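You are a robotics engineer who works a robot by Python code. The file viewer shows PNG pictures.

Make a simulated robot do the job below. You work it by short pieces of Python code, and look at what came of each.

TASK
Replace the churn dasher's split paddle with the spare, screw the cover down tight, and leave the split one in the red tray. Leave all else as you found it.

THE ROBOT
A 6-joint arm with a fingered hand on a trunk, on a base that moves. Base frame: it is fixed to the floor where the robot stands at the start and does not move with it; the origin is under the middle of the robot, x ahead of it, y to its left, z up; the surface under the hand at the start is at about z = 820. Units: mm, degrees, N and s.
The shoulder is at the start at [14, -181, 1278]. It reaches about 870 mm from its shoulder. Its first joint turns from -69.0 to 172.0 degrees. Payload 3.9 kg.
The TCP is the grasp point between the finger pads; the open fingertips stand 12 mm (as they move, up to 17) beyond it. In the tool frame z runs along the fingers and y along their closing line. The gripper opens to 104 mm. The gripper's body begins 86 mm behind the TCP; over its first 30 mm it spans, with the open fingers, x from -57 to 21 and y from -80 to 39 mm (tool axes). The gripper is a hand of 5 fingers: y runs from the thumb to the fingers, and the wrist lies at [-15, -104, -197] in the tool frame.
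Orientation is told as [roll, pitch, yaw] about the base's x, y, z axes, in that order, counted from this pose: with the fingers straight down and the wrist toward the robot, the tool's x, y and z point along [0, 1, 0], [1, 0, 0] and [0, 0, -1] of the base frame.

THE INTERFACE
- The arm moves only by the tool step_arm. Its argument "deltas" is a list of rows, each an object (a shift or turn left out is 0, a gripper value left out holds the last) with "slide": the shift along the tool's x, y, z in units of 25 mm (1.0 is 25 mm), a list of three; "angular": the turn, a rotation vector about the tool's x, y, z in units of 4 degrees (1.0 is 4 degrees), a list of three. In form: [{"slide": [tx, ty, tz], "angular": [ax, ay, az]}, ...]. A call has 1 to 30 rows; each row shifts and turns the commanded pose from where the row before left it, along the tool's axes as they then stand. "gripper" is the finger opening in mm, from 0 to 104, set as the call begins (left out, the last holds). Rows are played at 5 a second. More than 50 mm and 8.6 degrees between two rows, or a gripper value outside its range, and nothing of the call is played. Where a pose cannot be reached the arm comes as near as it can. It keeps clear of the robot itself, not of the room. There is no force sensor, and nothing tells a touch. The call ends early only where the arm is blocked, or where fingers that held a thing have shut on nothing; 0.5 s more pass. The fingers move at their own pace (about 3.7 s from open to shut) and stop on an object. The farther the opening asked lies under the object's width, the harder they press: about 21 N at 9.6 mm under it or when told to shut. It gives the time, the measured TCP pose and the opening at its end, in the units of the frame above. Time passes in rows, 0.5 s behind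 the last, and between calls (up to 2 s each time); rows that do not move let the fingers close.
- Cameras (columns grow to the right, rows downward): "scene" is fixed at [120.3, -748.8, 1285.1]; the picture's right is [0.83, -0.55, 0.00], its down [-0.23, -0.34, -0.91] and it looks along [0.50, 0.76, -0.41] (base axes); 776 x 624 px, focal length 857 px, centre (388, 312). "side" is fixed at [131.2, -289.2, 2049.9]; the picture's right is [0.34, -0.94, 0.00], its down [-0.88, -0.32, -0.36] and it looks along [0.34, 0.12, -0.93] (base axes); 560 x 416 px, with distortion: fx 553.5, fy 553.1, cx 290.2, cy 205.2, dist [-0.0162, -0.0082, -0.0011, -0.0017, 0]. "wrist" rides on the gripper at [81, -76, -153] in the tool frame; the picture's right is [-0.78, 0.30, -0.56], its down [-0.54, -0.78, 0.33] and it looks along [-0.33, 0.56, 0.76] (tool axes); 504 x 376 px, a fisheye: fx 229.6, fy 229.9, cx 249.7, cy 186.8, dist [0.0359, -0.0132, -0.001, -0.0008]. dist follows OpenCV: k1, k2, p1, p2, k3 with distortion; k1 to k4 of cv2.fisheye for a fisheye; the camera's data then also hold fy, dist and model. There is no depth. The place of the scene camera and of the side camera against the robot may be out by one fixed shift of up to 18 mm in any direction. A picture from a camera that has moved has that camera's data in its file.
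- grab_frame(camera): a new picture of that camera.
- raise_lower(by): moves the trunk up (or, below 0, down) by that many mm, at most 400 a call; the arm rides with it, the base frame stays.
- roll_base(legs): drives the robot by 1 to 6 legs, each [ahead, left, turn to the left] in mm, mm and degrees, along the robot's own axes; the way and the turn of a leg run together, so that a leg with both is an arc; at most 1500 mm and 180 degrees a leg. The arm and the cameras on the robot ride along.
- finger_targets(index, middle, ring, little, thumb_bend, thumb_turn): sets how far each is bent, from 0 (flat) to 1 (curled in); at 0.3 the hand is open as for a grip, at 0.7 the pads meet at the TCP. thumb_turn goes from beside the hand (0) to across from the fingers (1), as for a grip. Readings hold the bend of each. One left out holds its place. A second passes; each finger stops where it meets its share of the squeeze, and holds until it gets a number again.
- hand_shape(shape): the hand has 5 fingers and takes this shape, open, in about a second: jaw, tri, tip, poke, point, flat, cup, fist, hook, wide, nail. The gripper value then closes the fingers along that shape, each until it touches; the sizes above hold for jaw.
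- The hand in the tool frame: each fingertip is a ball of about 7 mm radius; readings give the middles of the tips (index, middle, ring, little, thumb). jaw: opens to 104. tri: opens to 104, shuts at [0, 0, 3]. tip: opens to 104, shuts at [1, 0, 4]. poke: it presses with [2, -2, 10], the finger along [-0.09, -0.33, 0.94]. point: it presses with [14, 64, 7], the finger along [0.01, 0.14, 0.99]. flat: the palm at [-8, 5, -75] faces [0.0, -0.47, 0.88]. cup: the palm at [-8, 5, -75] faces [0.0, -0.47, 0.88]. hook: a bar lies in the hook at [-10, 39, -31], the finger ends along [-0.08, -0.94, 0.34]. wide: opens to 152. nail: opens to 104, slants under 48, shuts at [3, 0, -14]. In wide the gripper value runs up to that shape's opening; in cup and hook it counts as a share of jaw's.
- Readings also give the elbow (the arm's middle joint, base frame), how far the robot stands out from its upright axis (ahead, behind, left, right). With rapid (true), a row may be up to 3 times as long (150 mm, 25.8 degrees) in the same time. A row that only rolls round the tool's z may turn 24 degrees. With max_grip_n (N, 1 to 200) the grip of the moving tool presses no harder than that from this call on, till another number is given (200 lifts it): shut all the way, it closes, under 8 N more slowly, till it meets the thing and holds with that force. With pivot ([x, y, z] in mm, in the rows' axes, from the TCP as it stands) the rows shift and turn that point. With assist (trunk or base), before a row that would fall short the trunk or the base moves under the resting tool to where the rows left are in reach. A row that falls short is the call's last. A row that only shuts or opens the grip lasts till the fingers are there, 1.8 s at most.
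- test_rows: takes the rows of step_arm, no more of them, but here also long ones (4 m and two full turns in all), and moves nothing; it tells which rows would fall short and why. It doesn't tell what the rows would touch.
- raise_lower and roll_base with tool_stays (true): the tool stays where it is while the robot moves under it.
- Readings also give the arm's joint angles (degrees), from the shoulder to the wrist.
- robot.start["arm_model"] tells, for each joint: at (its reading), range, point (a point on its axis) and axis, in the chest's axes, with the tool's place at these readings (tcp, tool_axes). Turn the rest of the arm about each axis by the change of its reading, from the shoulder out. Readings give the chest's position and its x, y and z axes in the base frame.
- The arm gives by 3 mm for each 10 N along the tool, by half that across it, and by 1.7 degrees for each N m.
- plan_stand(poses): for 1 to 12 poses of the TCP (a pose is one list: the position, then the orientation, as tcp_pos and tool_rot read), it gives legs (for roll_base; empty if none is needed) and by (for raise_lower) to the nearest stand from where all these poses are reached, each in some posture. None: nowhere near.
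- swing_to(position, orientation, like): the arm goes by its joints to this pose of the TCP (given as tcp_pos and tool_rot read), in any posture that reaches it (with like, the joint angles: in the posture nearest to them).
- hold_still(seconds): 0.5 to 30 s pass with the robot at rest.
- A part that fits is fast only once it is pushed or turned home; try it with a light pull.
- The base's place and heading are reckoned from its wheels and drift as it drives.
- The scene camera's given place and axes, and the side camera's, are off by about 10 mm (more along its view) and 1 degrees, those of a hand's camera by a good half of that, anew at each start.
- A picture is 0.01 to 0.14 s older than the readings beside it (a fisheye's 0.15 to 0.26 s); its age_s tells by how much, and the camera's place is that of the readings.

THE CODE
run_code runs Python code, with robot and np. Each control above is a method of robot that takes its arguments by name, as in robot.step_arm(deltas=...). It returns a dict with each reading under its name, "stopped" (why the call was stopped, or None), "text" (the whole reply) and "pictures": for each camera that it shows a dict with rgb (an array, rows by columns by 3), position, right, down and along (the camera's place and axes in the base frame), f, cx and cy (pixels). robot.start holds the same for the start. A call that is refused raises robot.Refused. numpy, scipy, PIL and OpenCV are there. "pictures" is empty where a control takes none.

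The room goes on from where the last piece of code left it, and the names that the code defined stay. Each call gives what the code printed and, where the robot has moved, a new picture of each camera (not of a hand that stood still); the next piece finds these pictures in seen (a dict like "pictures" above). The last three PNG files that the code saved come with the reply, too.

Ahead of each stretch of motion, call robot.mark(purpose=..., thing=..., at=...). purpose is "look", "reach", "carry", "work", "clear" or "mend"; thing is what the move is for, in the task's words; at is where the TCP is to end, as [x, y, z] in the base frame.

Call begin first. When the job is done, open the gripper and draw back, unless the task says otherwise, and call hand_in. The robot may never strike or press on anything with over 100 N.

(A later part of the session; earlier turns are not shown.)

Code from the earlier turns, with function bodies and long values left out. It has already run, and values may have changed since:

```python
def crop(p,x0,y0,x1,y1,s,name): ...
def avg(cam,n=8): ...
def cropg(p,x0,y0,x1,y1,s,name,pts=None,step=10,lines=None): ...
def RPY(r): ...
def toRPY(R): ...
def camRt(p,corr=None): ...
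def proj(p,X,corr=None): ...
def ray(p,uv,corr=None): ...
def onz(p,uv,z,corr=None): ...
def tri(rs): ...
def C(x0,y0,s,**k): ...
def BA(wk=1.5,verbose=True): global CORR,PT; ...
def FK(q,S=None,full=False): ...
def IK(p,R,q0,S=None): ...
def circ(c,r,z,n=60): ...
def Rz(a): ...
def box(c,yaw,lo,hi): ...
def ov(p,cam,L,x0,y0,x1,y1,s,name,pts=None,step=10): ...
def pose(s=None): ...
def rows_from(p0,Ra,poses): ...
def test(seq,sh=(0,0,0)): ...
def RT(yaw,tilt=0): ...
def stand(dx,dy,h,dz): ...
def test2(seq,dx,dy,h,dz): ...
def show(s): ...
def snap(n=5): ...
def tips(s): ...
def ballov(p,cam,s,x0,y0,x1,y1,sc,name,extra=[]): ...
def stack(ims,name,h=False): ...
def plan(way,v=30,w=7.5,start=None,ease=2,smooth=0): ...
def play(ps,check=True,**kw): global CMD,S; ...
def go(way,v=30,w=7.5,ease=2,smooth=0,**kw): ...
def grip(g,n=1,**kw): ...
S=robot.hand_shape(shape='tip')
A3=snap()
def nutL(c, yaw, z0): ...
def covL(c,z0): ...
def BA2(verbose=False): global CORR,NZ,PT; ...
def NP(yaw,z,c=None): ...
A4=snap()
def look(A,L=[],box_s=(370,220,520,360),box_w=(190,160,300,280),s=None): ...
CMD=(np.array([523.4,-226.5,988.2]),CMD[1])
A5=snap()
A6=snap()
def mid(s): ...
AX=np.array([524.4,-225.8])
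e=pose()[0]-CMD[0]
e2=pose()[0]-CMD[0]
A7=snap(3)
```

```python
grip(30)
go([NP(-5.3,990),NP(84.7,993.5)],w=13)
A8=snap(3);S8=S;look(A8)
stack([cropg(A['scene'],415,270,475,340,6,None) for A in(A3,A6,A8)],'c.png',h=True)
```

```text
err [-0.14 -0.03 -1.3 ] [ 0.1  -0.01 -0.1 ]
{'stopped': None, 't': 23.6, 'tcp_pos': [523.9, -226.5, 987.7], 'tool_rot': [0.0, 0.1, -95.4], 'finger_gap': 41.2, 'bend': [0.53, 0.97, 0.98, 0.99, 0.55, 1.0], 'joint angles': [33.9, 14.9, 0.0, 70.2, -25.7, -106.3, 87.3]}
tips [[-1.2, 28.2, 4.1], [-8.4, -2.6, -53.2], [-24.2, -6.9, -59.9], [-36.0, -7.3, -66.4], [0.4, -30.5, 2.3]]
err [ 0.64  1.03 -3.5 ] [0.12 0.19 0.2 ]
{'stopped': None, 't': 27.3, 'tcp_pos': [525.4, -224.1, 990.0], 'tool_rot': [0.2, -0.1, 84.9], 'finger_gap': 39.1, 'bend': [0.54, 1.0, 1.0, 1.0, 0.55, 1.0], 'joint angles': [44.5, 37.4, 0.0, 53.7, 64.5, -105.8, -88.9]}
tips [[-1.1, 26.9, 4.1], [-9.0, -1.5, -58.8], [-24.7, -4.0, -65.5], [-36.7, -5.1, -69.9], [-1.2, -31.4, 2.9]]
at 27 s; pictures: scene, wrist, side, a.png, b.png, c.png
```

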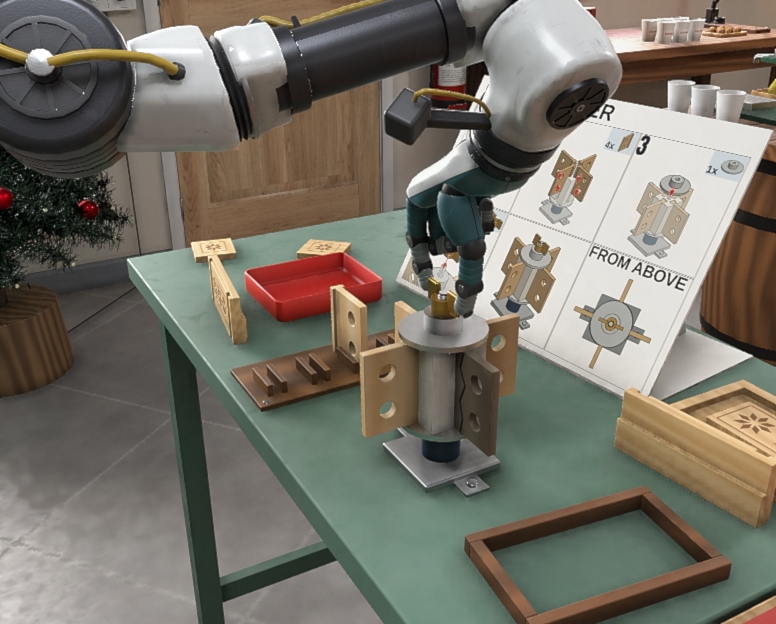

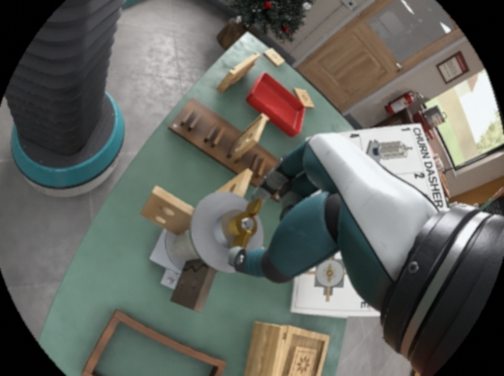

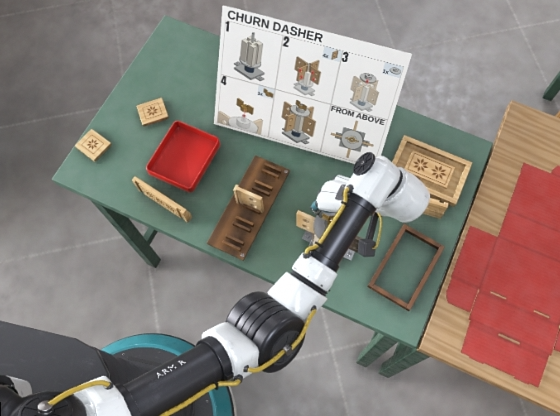

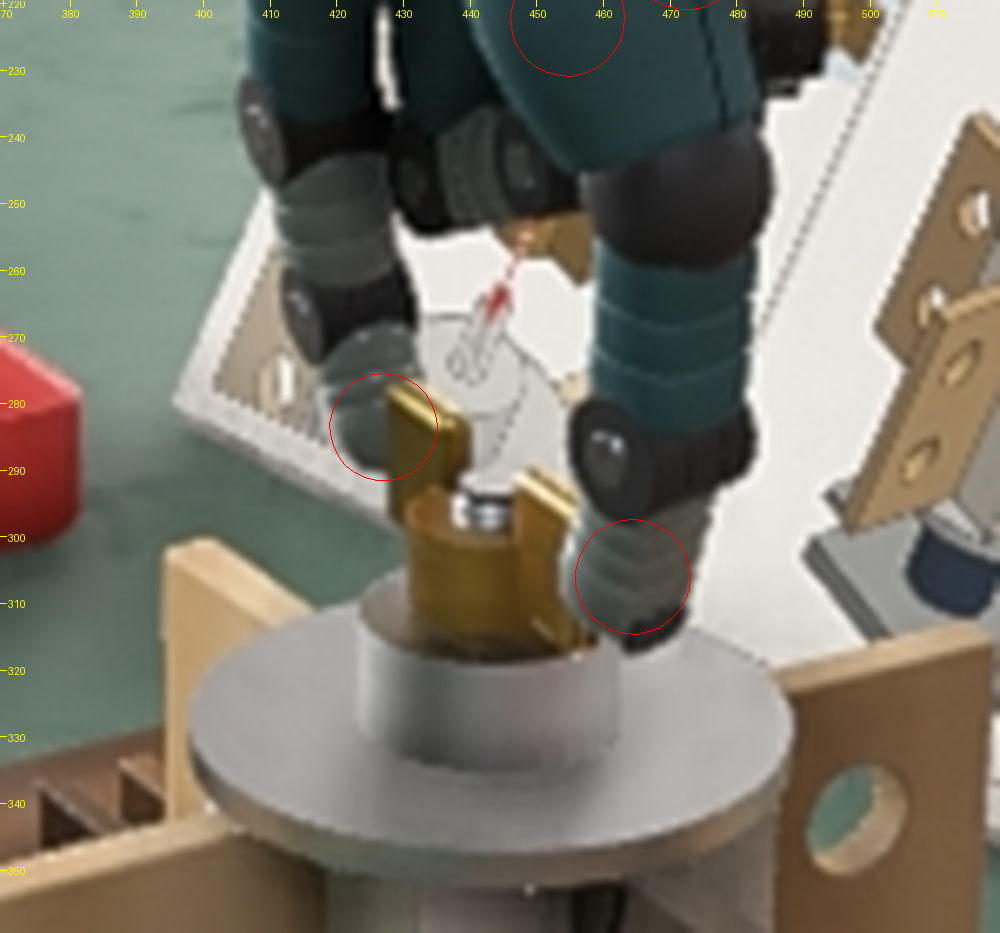

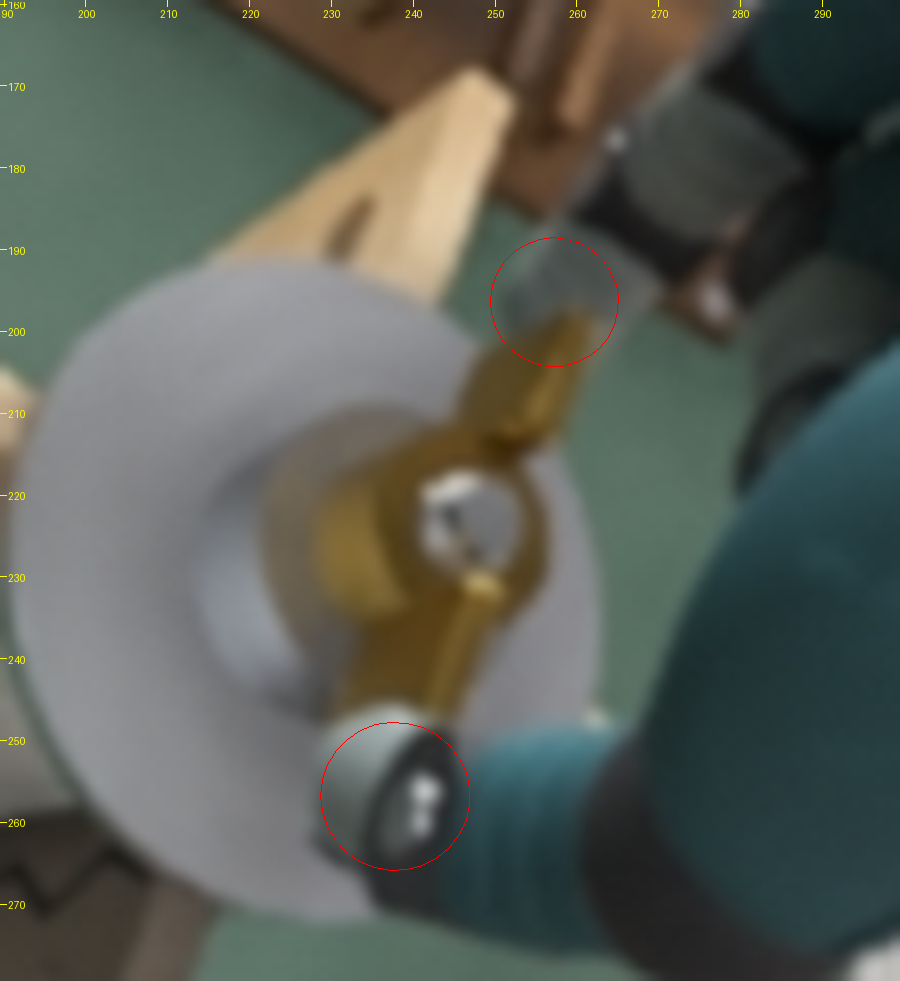

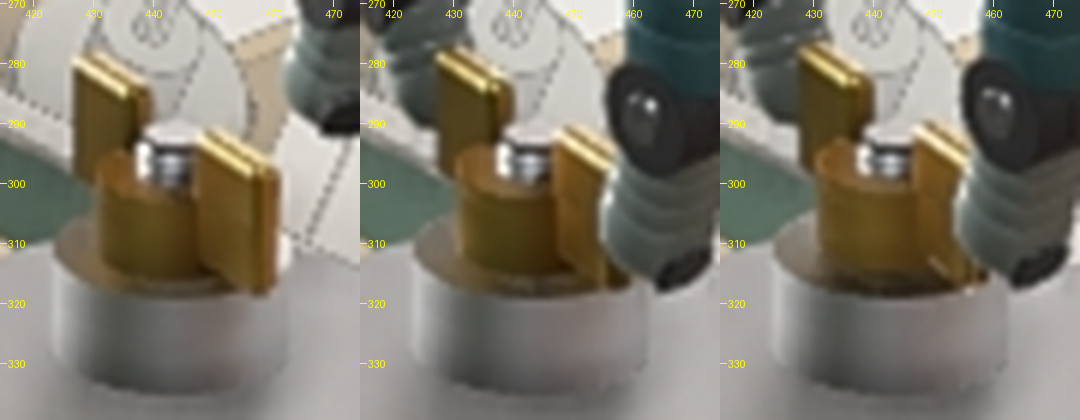

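```python
def stroke(k):   # k half turns already done
    z=988.7+0.75*k
    grip(58);go([NP(-95.8,z)],w=16);grip(30)
    go([NP(-5.3,z+1),NP(84.7,z+4.5)],w=13)
stroke(2)
A9=snap(3);S9=S;look(A9)
stack([cropg(A['scene'],415,265,475,335,6,None) for A in(A3,A8,A9)],'c.png',h=True)
```

```text
err [-0.26  0.03 -2.  ] [-0.09  0.11 -0.2 ]
{'stopped': None, 't': 29.3, 'tcp_pos': [524.5, -225.1, 991.5], 'tool_rot': [0.1, 0.1, 84.5], 'finger_gap': 60.1, 'bend': [0.47, 0.93, 0.95, 0.96, 0.47, 1.0], 'joint angles': [44.6, 37.5, 0.0, 53.9, 64.5, -105.9, -88.6]}
tips [[0.1, 35.4, 3.3], [-8.9, -4.0, -46.1], [-24.8, -6.7, -56.2], [-36.4, -8.2, -61.2], [0.2, -37.5, 3.0]]
Traceback (most recent call last):
  File "code24", line 6, in <module>
    stroke(2)
    ~~~~~~^^^
  File "code24", line 4, in stroke
    grip(58);go([NP(-95.8,z)],w=16);grip(30)
             ~~^^^^^^^^^^^^^^^^^^^^
  File "code15", line 41, in go
    def go(way,v=30,w=7.5,ease=2,smooth=0,**kw): play(plan(way,v,w,ease=ease,smooth=smooth),**kw)
                                                 ~~~~^^^^^^^^^^^^^^^^^^^^^^^^^^^^^^^^^^^^^^^^^^^^
  File "code15", line 37, in play
    if not t.startswith('every'): raise Exception(t)
                                  ^^^^^^^^^^^^^^^^^^
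Exception: would fall short: row 3, 4, 5, 6, 7, 8, 9, 10, 11, 12, 13, 14 (row 3: the arm is stretched; short by 2.0 mm and 11.0 degrees; another posture of the arm reaches the last pose; with assist the robot looks for a place from which the rows are in reach)
fingertips at the last pose, as now bent (base frame): [[521.0, -262.0, 985.0], [516.0, -221.0, 1036.0], [500.0, -216.0, 1045.0], [489.0, -214.0, 1051.0], [528.0, -189.0, 986.0]]
at 29 s; pictures: scene, wrist, side
```

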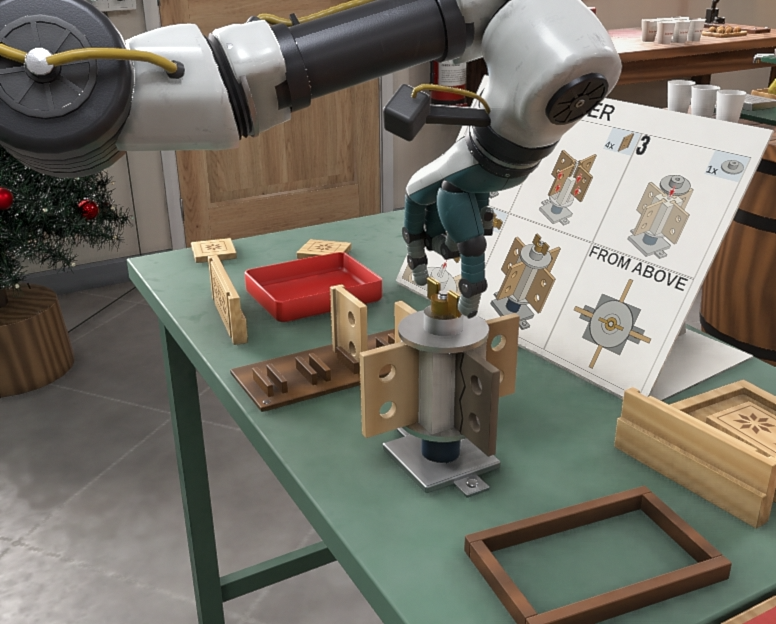

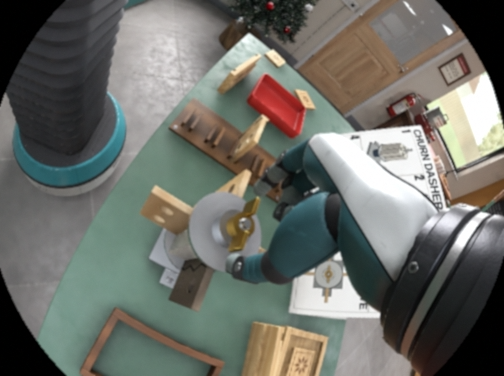

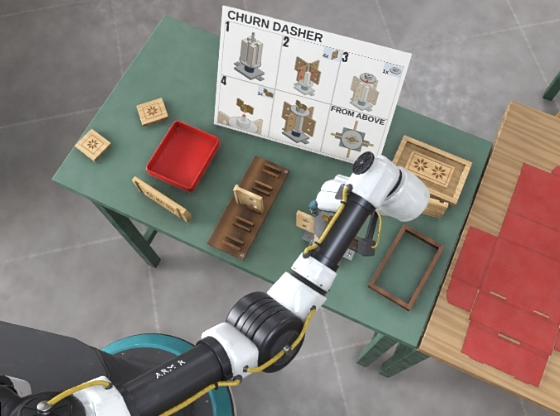

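```python
CMD=(CMD[0]+[0,0,-1.5],CMD[1])
def stroke(k,opened=False):
    z=988.2+0.75*k
    if not opened: grip(58)
    go([NP(-5.3,z),NP(-95.6,z)],w=16);grip(30)
    go([NP(-5.3,z+1),NP(84.7,z+4.5)],w=13)
stroke(2,True)
A9=snap(3);S9=S;look(A9)
stack([cropg(A['scene'],415,265,475,335,6,None) for A in(A3,A8,A9)],'c.png',h=True)
```

```text
err [-1.23 -0.23 -0.  ] [-0.11 -0.09 -0.1 ]
{'stopped': None, 't': 32.7, 'tcp_pos': [522.8, -226.7, 989.7], 'tool_rot': [0.1, -0.1, -95.7], 'finger_gap': 60.1, 'bend': [0.47, 0.93, 0.95, 0.96, 0.47, 1.0], 'joint angles': [33.7, 15.0, 0.0, 70.8, -25.8, -106.8, 87.4]}
tips [[0.1, 35.4, 3.3], [-8.9, -4.0, -46.1], [-24.8, -6.7, -56.2], [-36.4, -8.2, -61.2], [0.2, -37.5, 3.0]]
err [-0.83 -0.23 -0.  ] [ 0.09 -0.11 -0.1 ]
{'stopped': None, 't': 33.8, 'tcp_pos': [523.2, -226.7, 989.7], 'tool_rot': [0.1, 0.1, -95.7], 'finger_gap': 39.6, 'bend': [0.53, 0.97, 0.99, 1.0, 0.55, 1.0], 'joint angles': [33.7, 15.0, 0.0, 70.9, -25.8, -106.7, 87.3]}
tips [[-1.2, 27.8, 3.8], [-9.3, -3.6, -52.8], [-23.5, -7.9, -60.4], [-36.2, -6.4, -66.9], [0.0, -29.4, 3.9]]
err [-0.06  0.63 -2.4 ] [0.13 0.29 0.2 ]
{'stopped': None, 't': 37.5, 'tcp_pos': [524.7, -224.5, 991.8], 'tool_rot': [0.3, -0.1, 84.9], 'finger_gap': 38.9, 'bend': [0.53, 1.0, 1.0, 1.0, 0.58, 1.0], 'joint angles': [44.4, 37.7, 0.0, 54.3, 64.9, -106.3, -88.5]}
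tips [[-1.2, 27.8, 3.8], [-9.0, -2.3, -58.5], [-25.3, -5.6, -64.6], [-37.0, -6.6, -70.0], [-2.0, -30.7, 2.7]]
at 38 s; pictures: scene, wrist, side, a.png, b.png, c.png
```

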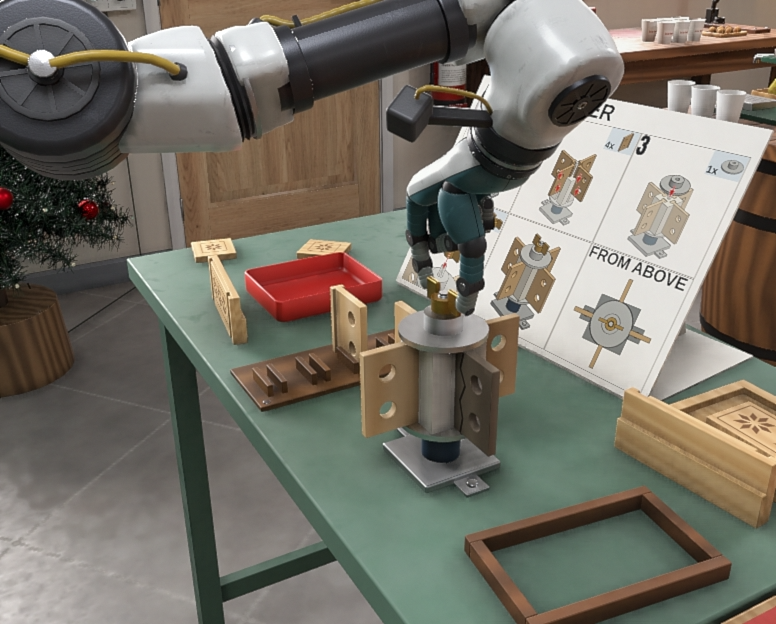

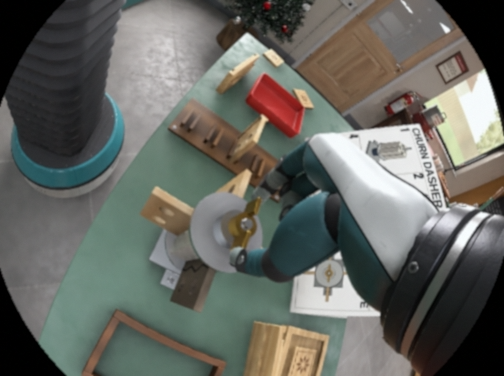

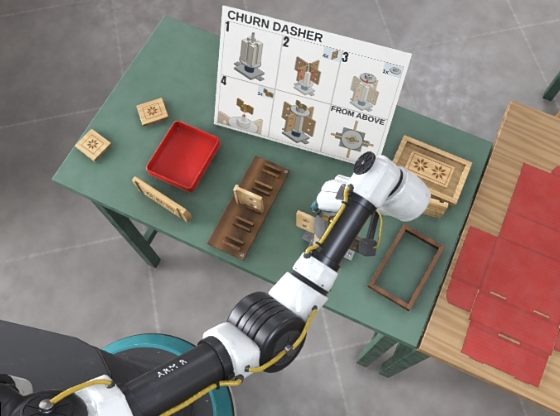

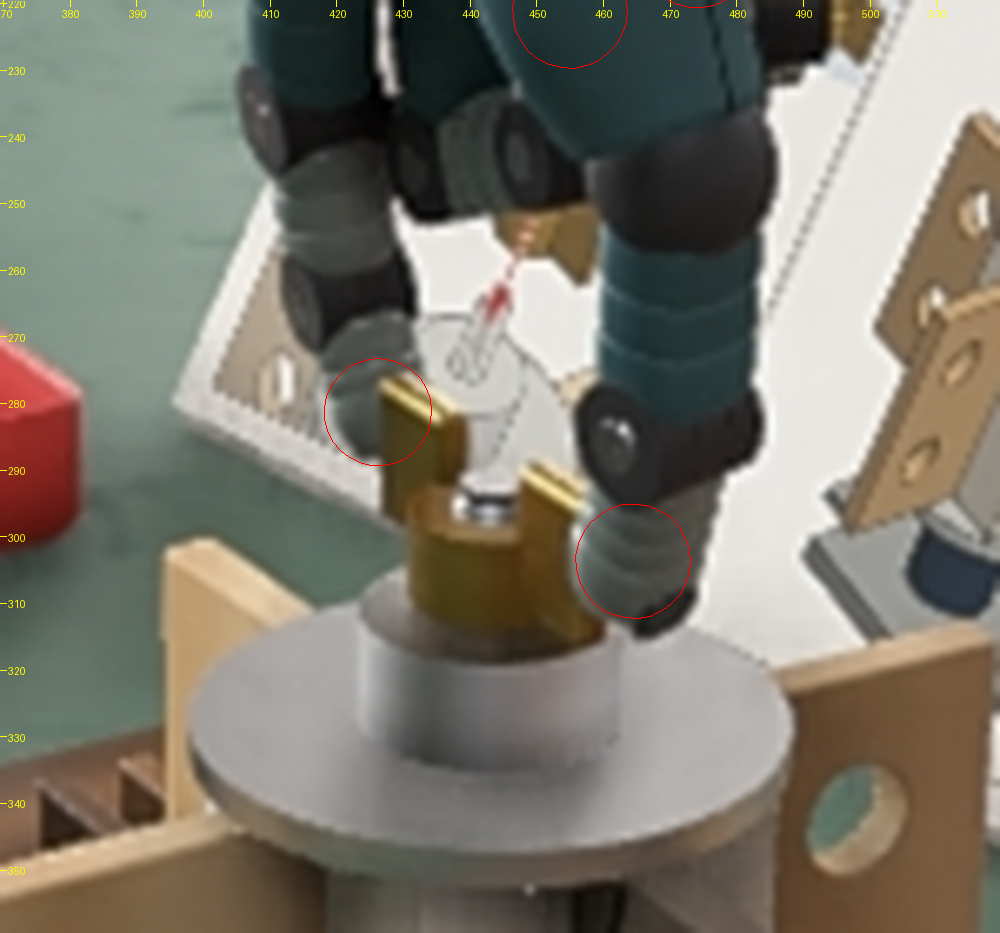

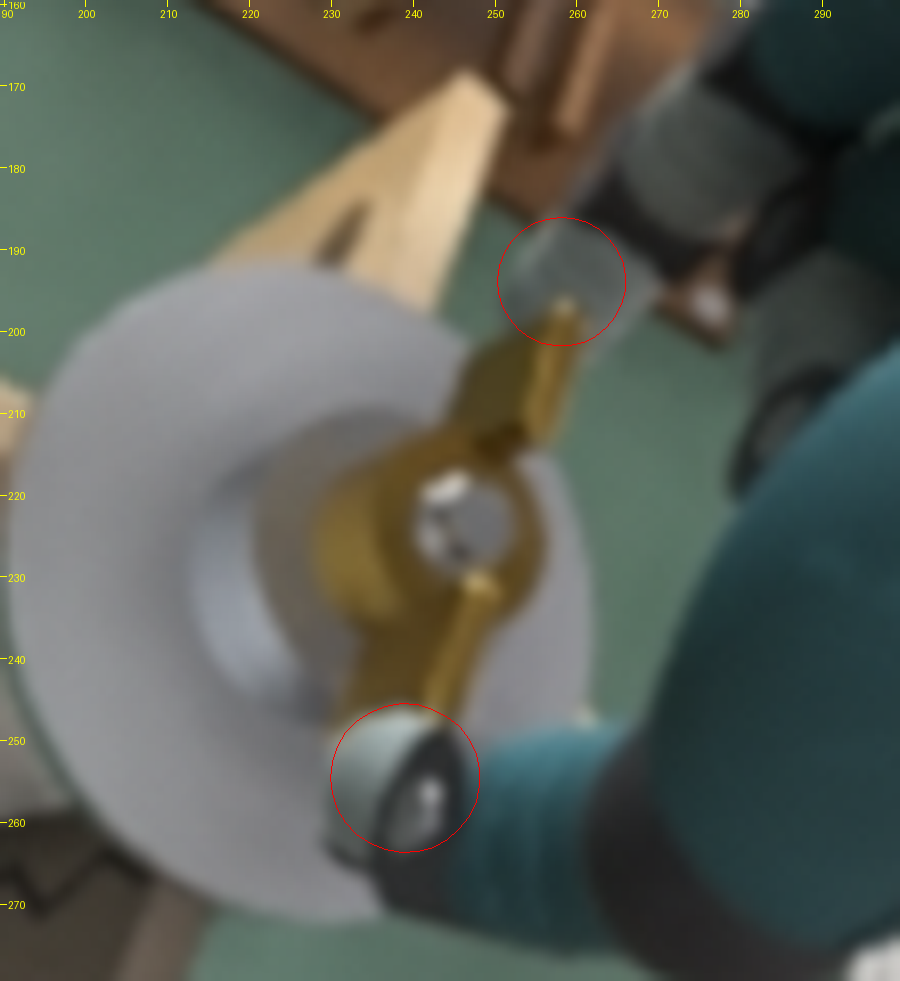

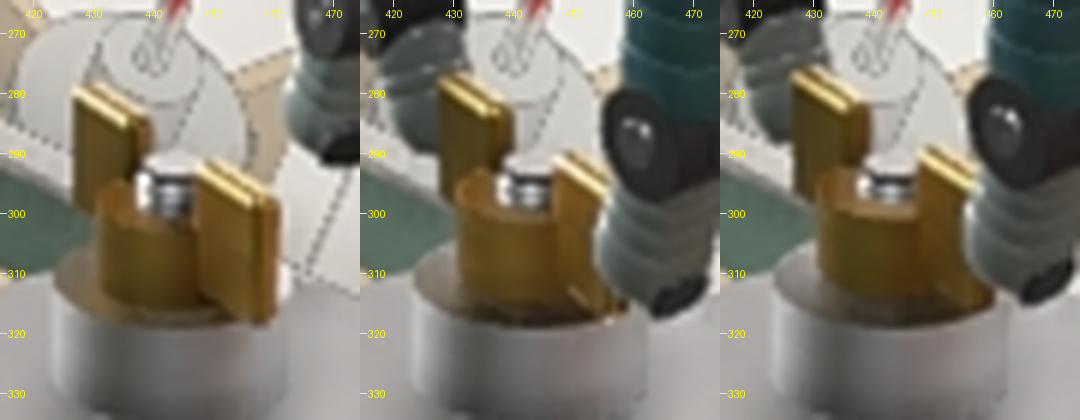

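```python
stack([cropg(A['scene'],428,285,452,322,10,None) for A in(A3,A6,A7,A8,A9)],'c.png',h=True)
for A in(A3,A4,A6,A7,A8,A9):
    im=A['scene']['rgb'].astype(float)
    col=im[294:305,439:446].mean(1);print(np.round(col[:,0]-col[:,2]).astype(int), np.round(im[274:286,431:434].mean(1)[:,2]).astype(int))
```

```text
[ 5  3 -1 -2  0  6 21 39 51 56 59] [180 177 162 157 157 172 138 127 155 157  84  33]
[ 5  3  0 -1  0  4 14 28 39 46 50] [ 17  52 123 143 146 150 123  71  72  77  37  14]
[ 8  4  0 -1  2 15 34 48 53 54 54] [120 117 106 104 134  98  73 115 117  59  24  25]
[ 5  3  1  0  4 15 31 43 48 49 50] [ 33  30  26  18  33  77  86 107 116  59  22  23]
[ 6  3 -1  0 10 30 49 59 64 66 67] [134 125 103 136 101  78 115 115  56  21  23  28]
[ 6  2  1 10 30 53 64 63 60 59 59] [106 105 138 141 111  91 134 105  41  21  26  29]
at 38 s; pictures: c.png
```

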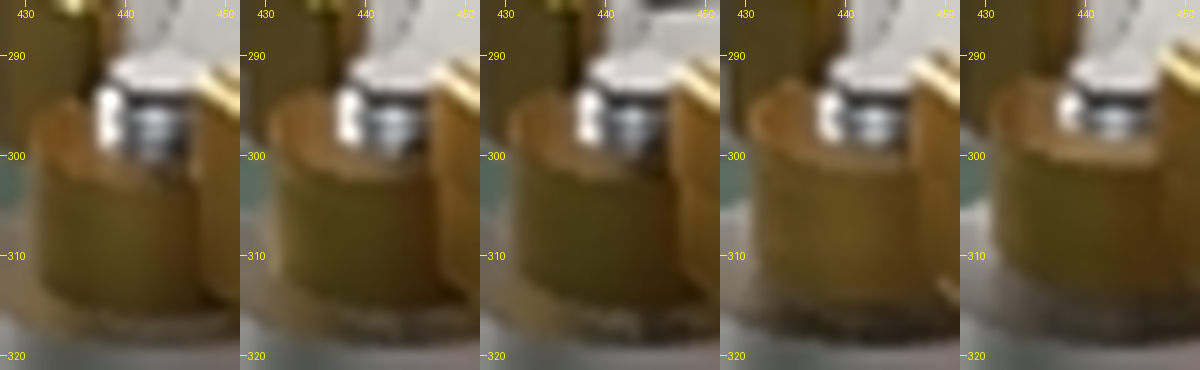

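```python
def stroke(k,y0=-95.3,y1=84.7):
    z=988.2+0.75*k
    grip(58)
    go([NP(-5.3,z),NP(y0,z)],w=16);grip(30)
    go([NP(-5.3,z+2),NP(y1,z+5)],w=13)
stroke(3,-93.8,88)
A10=snap(3);S10=S;look(A10)
stack([cropg(A['scene'],415,265,475,335,6,None) for A in(A3,A9,A10)],'c.png',h=True)
def rise(A):
    col=A['scene']['rgb'].astype(float)[290:305,439:446].mean(1);print(np.round(col[:,0]-col[:,2]).astype(int))
rise(A9);rise(A10)
```

```text
err [-2.36  0.83 -1.1 ] [0.03 0.3  0.1 ]
{'stopped': None, 't': 38.9, 'tcp_pos': [522.4, -224.3, 993.1], 'tool_rot': [0.3, 0.0, 84.8], 'finger_gap': 59.3, 'bend': [0.47, 0.93, 0.95, 0.98, 0.47, 1.0], 'joint angles': [44.4, 37.7, 0.0, 54.5, 64.8, -106.3, -88.1]}
tips [[-1.4, 36.2, 3.5], [-8.8, -3.9, -47.2], [-23.8, -6.9, -56.0], [-37.7, -7.1, -64.4], [-0.2, -37.4, 2.4]]
err [ 0.55  0.78 -0.15] [0.21 0.19 0.2 ]
{'stopped': None, 't': 42.8, 'tcp_pos': [524.6, -225.7, 990.3], 'tool_rot': [-0.2, 0.2, -93.6], 'finger_gap': 59.2, 'bend': [0.47, 0.93, 0.95, 0.96, 0.47, 1.0], 'joint angles': [33.3, 15.2, 0.0, 71.5, -25.5, -106.1, 85.5]}
tips [[0.4, 36.5, 3.5], [-8.7, -3.9, -46.9], [-25.3, -7.1, -55.1], [-35.5, -8.1, -61.1], [-0.2, -37.4, 2.4]]
err [ 0.45  0.58 -0.25] [0.21 0.19 0.2 ]
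{'stopped': None, 't': 43.9, 'tcp_pos': [524.5, -225.9, 990.2], 'tool_rot': [-0.2, 0.2, -93.6], 'finger_gap': 40.3, 'bend': [0.53, 0.97, 0.98, 1.0, 0.55, 1.0], 'joint angles': [33.3, 15.2, 0.0, 71.5, -25.5, -106.1, 85.5]}
tips [[-1.6, 27.4, 4.1], [-8.8, -3.7, -53.3], [-25.4, -7.2, -60.4], [-35.5, -6.8, -65.5], [-0.4, -31.4, 3.0]]
err [ 2.18 -0.49 -3.65] [0.  0.1 0.1]
{'stopped': None, 't': 47.8, 'tcp_pos': [526.9, -225.6, 991.8], 'tool_rot': [0.1, 0.0, 88.1], 'finger_gap': 39.3, 'bend': [0.53, 1.0, 1.0, 1.0, 0.55, 1.0], 'joint angles': [46.9, 36.6, 0.0, 50.9, 62.5, -107.9, -92.9]}
tips [[0.5, 28.7, 4.3], [-8.9, -2.4, -57.6], [-25.4, -3.6, -66.5], [-37.3, -5.9, -70.8], [-0.2, -30.5, 2.7]]
[13 11  9  8  6  2  1 10 30 53 64 63 60 59 59]
[12 11 11 10  7  4  9 28 52 66 69 68 69 69 69]
at 48 s; pictures: scene, wrist, side, a.png, b.png, c.png
```

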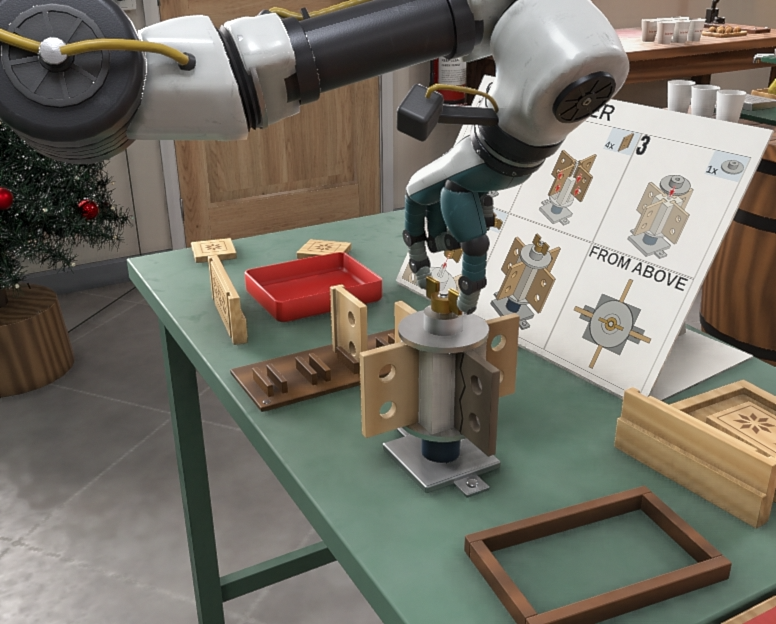

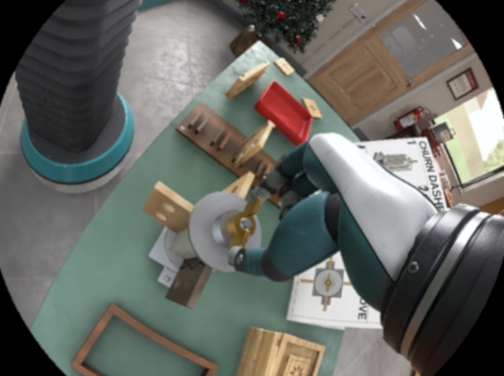

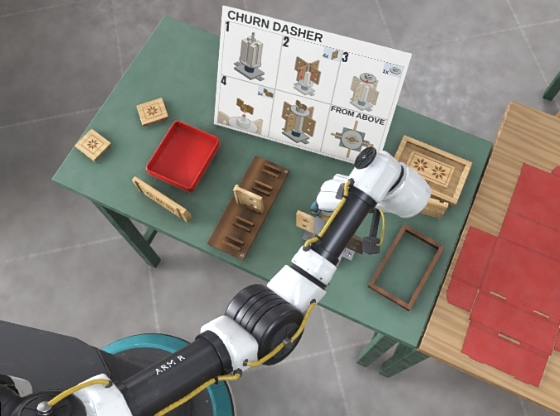

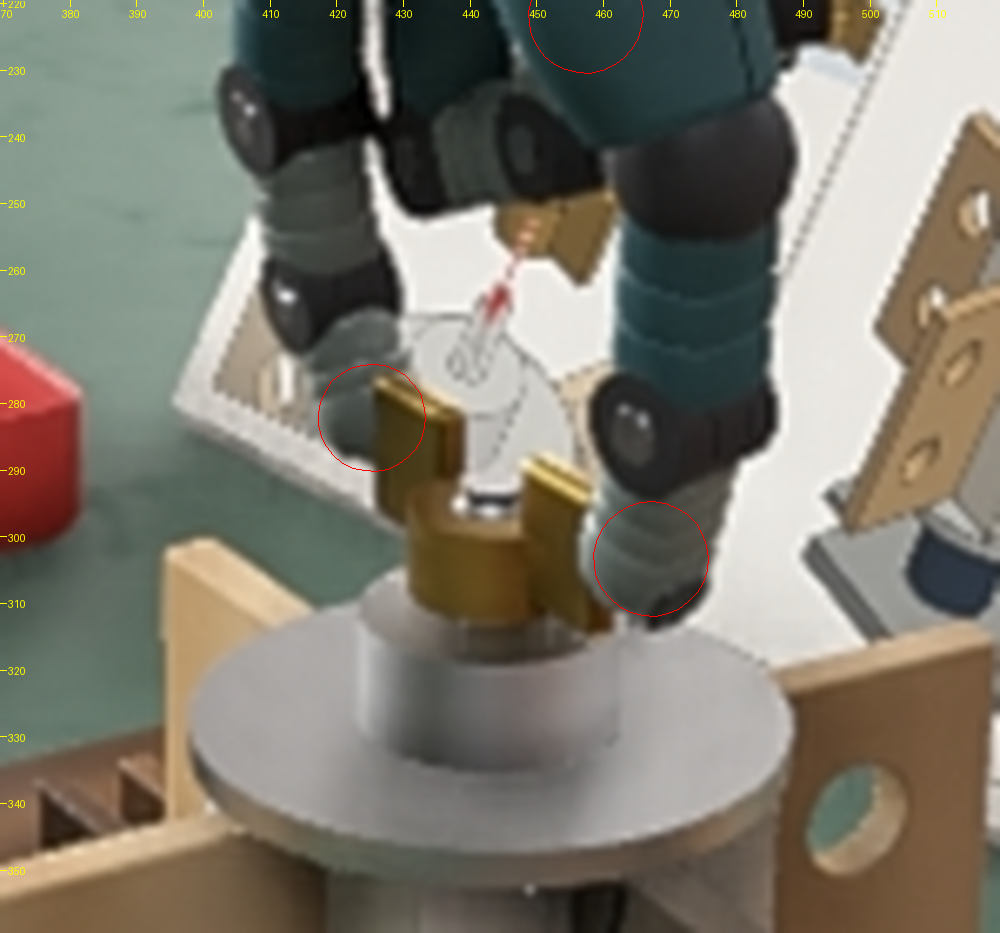

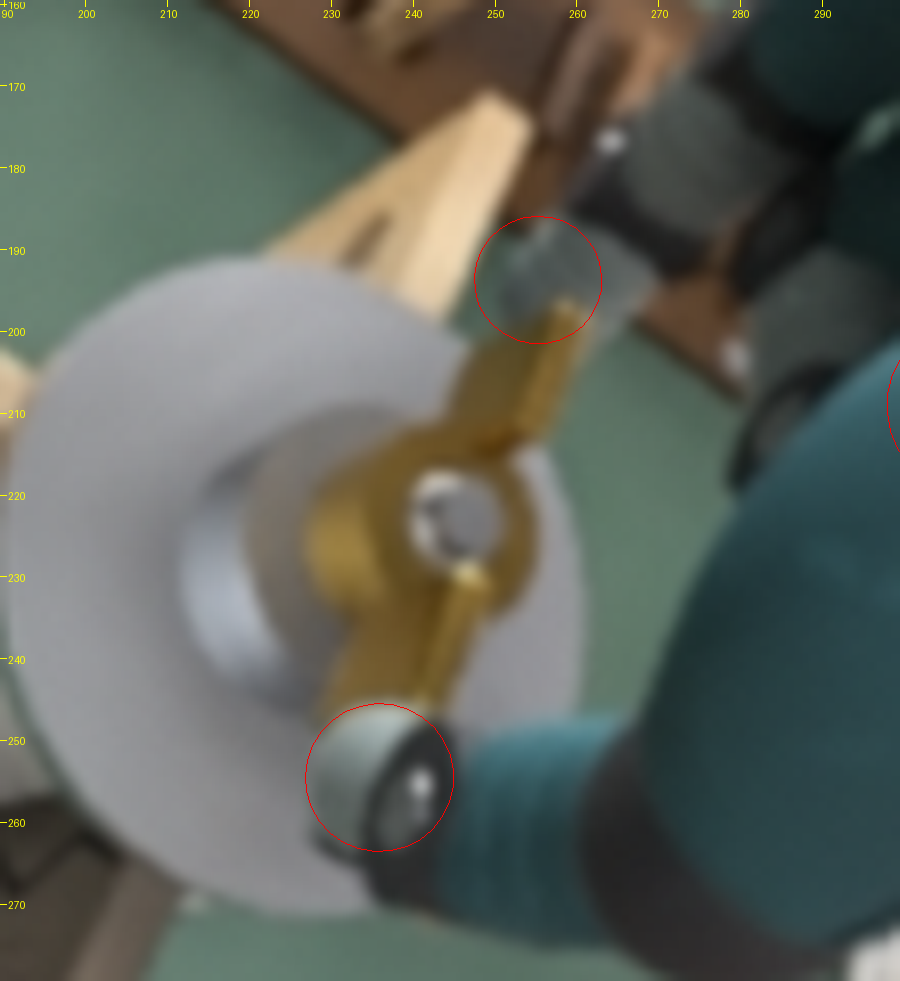

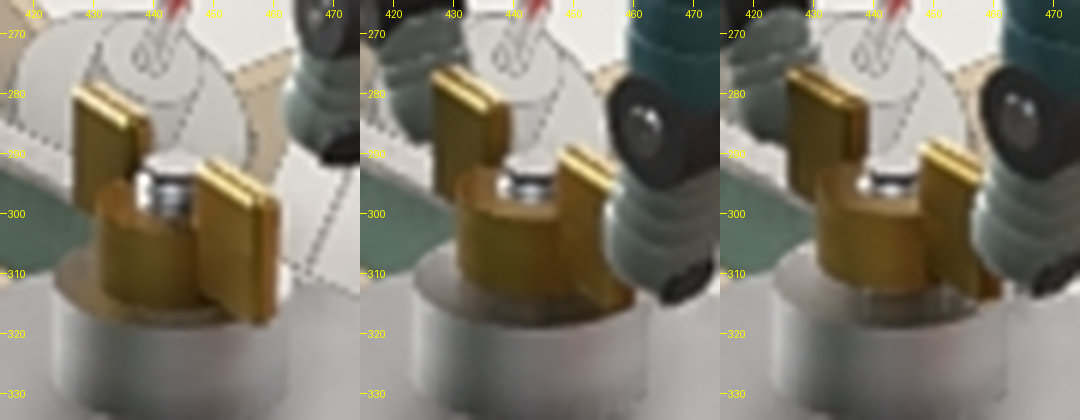

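```python
stroke(4,-92,88)
A11=snap(3);S11=S
stack([cropg(A['scene'],415,265,475,335,6,None) for A in(A3,A10,A11)],'c.png',h=True)
cropg(A11['wrist'],190,160,300,280,7,'b.png')
rise(A10);rise(A11)
```

```text
err [ 0.68  0.41 -0.65] [-0.1  0.   0.1]
{'stopped': None, 't': 49.9, 'tcp_pos': [525.4, -224.7, 994.8], 'tool_rot': [0.0, 0.1, 88.1], 'finger_gap': 59.9, 'bend': [0.47, 0.93, 0.95, 0.96, 0.46, 1.0], 'joint angles': [46.9, 36.8, 0.0, 51.1, 62.5, -108.1, -92.7]}
tips [[0.0, 36.7, 3.4], [-8.7, -3.4, -46.4], [-25.3, -7.3, -54.7], [-37.8, -8.5, -62.6], [0.3, -36.8, 2.9]]
err [-0.28 -0.51 -0.  ] [-0.2  -0.09  0.1 ]
{'stopped': None, 't': 53.3, 'tcp_pos': [523.8, -227.0, 991.2], 'tool_rot': [0.1, -0.2, -91.9], 'finger_gap': 59.9, 'bend': [0.47, 0.93, 0.95, 0.96, 0.46, 1.0], 'joint angles': [32.4, 15.3, 0.0, 73.1, -25.4, -105.5, 84.1]}
tips [[0.0, 36.7, 3.4], [-8.7, -3.4, -46.4], [-25.3, -7.3, -54.7], [-37.8, -8.5, -62.6], [0.3, -36.8, 2.9]]
err [ 0.12 -1.71 -0.8 ] [-0.1 -0.1  0.2]
{'stopped': None, 't': 54.5, 'tcp_pos': [524.2, -228.2, 990.4], 'tool_rot': [0.1, -0.1, -91.8], 'finger_gap': 39.6, 'bend': [0.54, 0.97, 0.98, 0.99, 0.55, 1.0], 'joint angles': [32.4, 15.3, 0.0, 73.1, -25.4, -105.4, 84.0]}
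tips [[-0.9, 26.4, 4.6], [-8.9, -4.6, -52.7], [-25.2, -7.0, -60.0], [-36.1, -7.6, -66.0], [0.0, -30.2, 3.0]]
err [ 0.38  0.51 -3.6 ] [0.1 0.1 0.1]
{'stopped': None, 't': 58.1, 'tcp_pos': [525.1, -224.6, 992.6], 'tool_rot': [0.1, -0.1, 88.1], 'finger_gap': 38.8, 'bend': [0.53, 1.0, 1.0, 1.0, 0.56, 1.0], 'joint angles': [46.5, 36.7, 0.0, 51.5, 62.8, -108.1, -92.4]}
tips [[-1.0, 27.3, 3.4], [-8.6, -1.9, -57.9], [-25.0, -4.0, -66.5], [-36.3, -4.4, -70.3], [-1.3, -30.4, 3.1]]
[12 11 11 10  7  4  9 28 52 66 69 68 69 69 69]
[23 18 13 10  7  8 22 45 62 65 61 58 58 58 59]
at 58 s; pictures: scene, wrist, side, c.png, b.png
```

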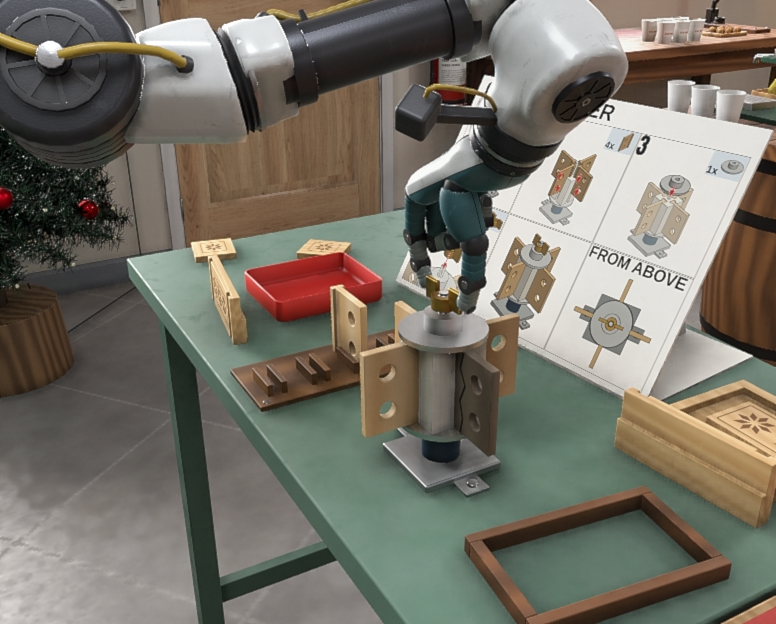

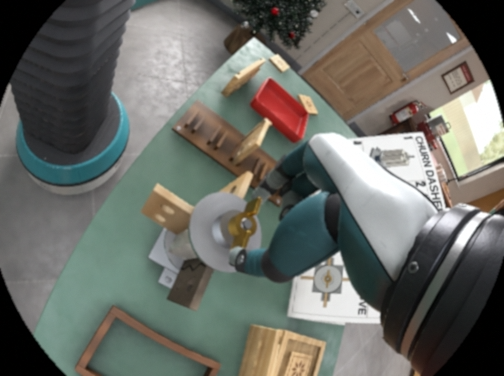

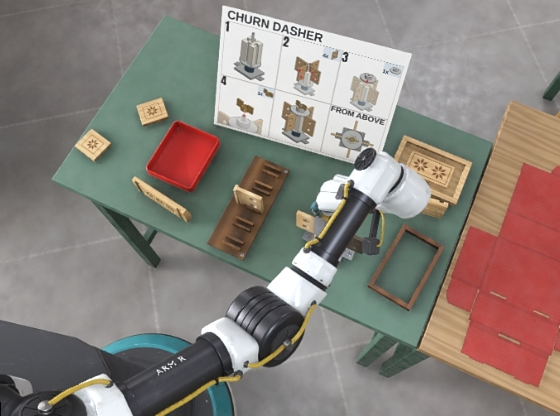

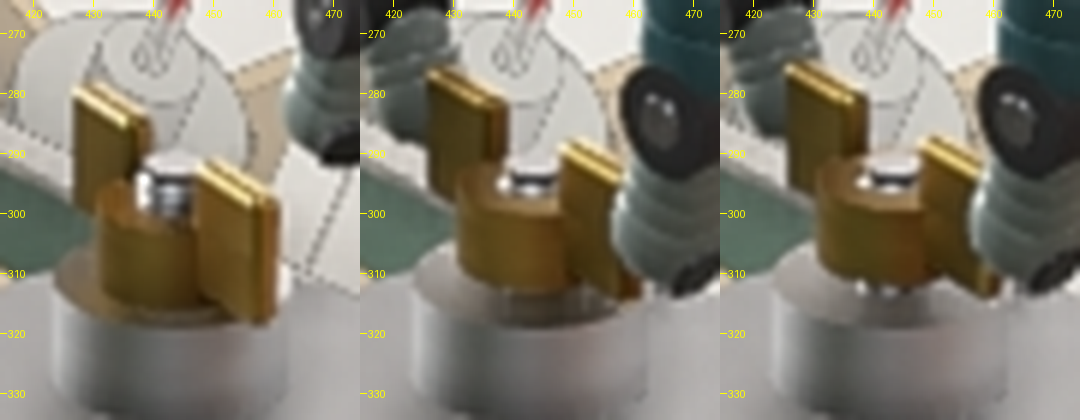

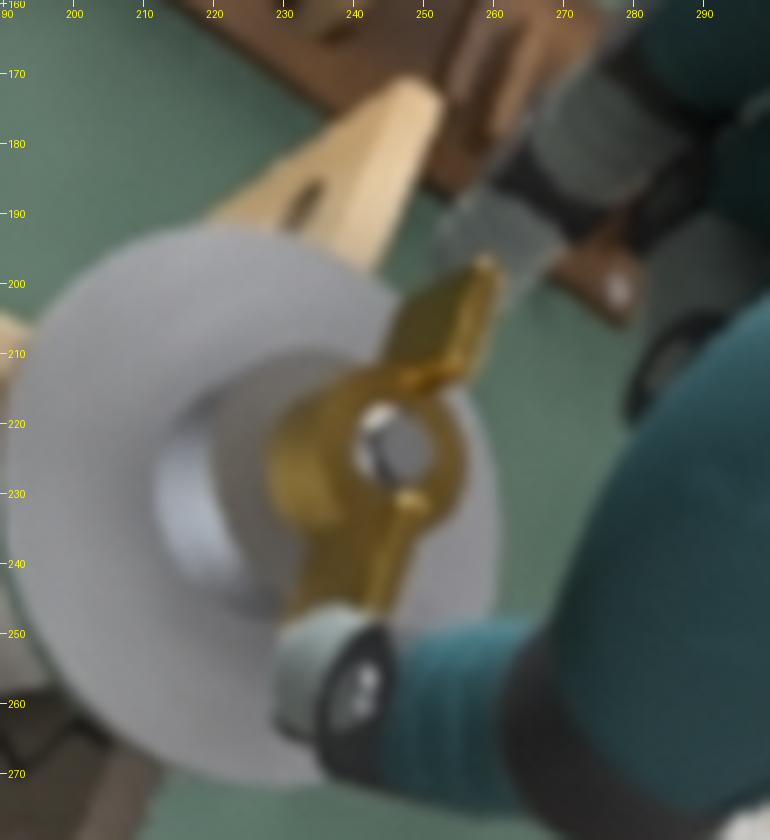

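```python
stroke(5,-91.5,89)
A12=snap(3);S12=S
stack([cropg(A['scene'],415,265,475,335,6,None) for A in(A3,A11,A12)],'c.png',h=True)
cropg(A12['wrist'],190,160,300,280,7,'b.png')
rise(A11);rise(A12)
```

```text
err [ 0.68 -0.89 -1.1 ] [-0.19  0.21 -0.  ]
{'stopped': None, 't': 59.5, 'tcp_pos': [525.4, -226.0, 995.1], 'tool_rot': [0.2, 0.2, 88.0], 'finger_gap': 60.6, 'bend': [0.47, 0.93, 0.95, 0.98, 0.46, 1.0], 'joint angles': [46.9, 36.7, 0.0, 51.4, 62.6, -108.3, -92.2]}
tips [[0.1, 36.6, 4.2], [-9.3, -4.4, -47.2], [-24.8, -7.7, -55.6], [-36.7, -8.9, -64.5], [0.1, -36.9, 2.5]]
err [-0.98 -0.61 -0.55] [ 0.   0.  -0.1]
{'stopped': None, 't': 62.9, 'tcp_pos': [523.1, -227.1, 991.4], 'tool_rot': [0.0, 0.0, -91.6], 'finger_gap': 60.6, 'bend': [0.47, 0.93, 0.95, 0.96, 0.47, 1.0], 'joint angles': [32.3, 15.4, 0.0, 73.5, -25.2, -105.7, 83.8]}
tips [[0.1, 36.6, 4.2], [-9.3, -4.4, -47.2], [-24.8, -7.7, -55.6], [-37.4, -8.2, -62.2], [0.1, -36.9, 2.5]]
err [-1.88 -1.11 -0.25] [-0.1  0.  -0.3]
{'stopped': None, 't': 64.2, 'tcp_pos': [522.2, -227.6, 991.7], 'tool_rot': [0.0, -0.1, -91.8], 'finger_gap': 41.8, 'bend': [0.54, 0.98, 0.99, 1.0, 0.55, 1.0], 'joint angles': [32.3, 15.4, 0.0, 73.4, -25.2, -105.7, 83.8]}
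tips [[2.1, 28.4, 4.5], [-7.8, -3.8, -54.7], [-25.2, -6.8, -62.2], [-35.6, -7.7, -67.0], [-1.5, -31.3, 2.0]]
err [ 1.69  0.11 -2.75] [ 0.2 -0.1  0.4]
{'stopped': None, 't': 67.9, 'tcp_pos': [526.4, -225.0, 994.2], 'tool_rot': [-0.1, -0.2, 89.4], 'finger_gap': 39.1, 'bend': [0.53, 1.0, 1.0, 1.0, 0.55, 1.0], 'joint angles': [47.4, 36.6, 0.0, 50.2, 62.4, -108.6, -94.2]}
tips [[0.4, 27.8, 4.6], [-7.8, -2.4, -59.0], [-25.4, -3.3, -65.7], [-37.2, -4.8, -70.1], [0.0, -29.7, 3.1]]
[23 18 13 10  7  8 22 45 62 65 61 58 58 58 59]
[37 24 16 15 23 40 60 69 67 61 57 56 57 58 58]
at 68 s; pictures: scene, wrist, side, c.png, b.png
```

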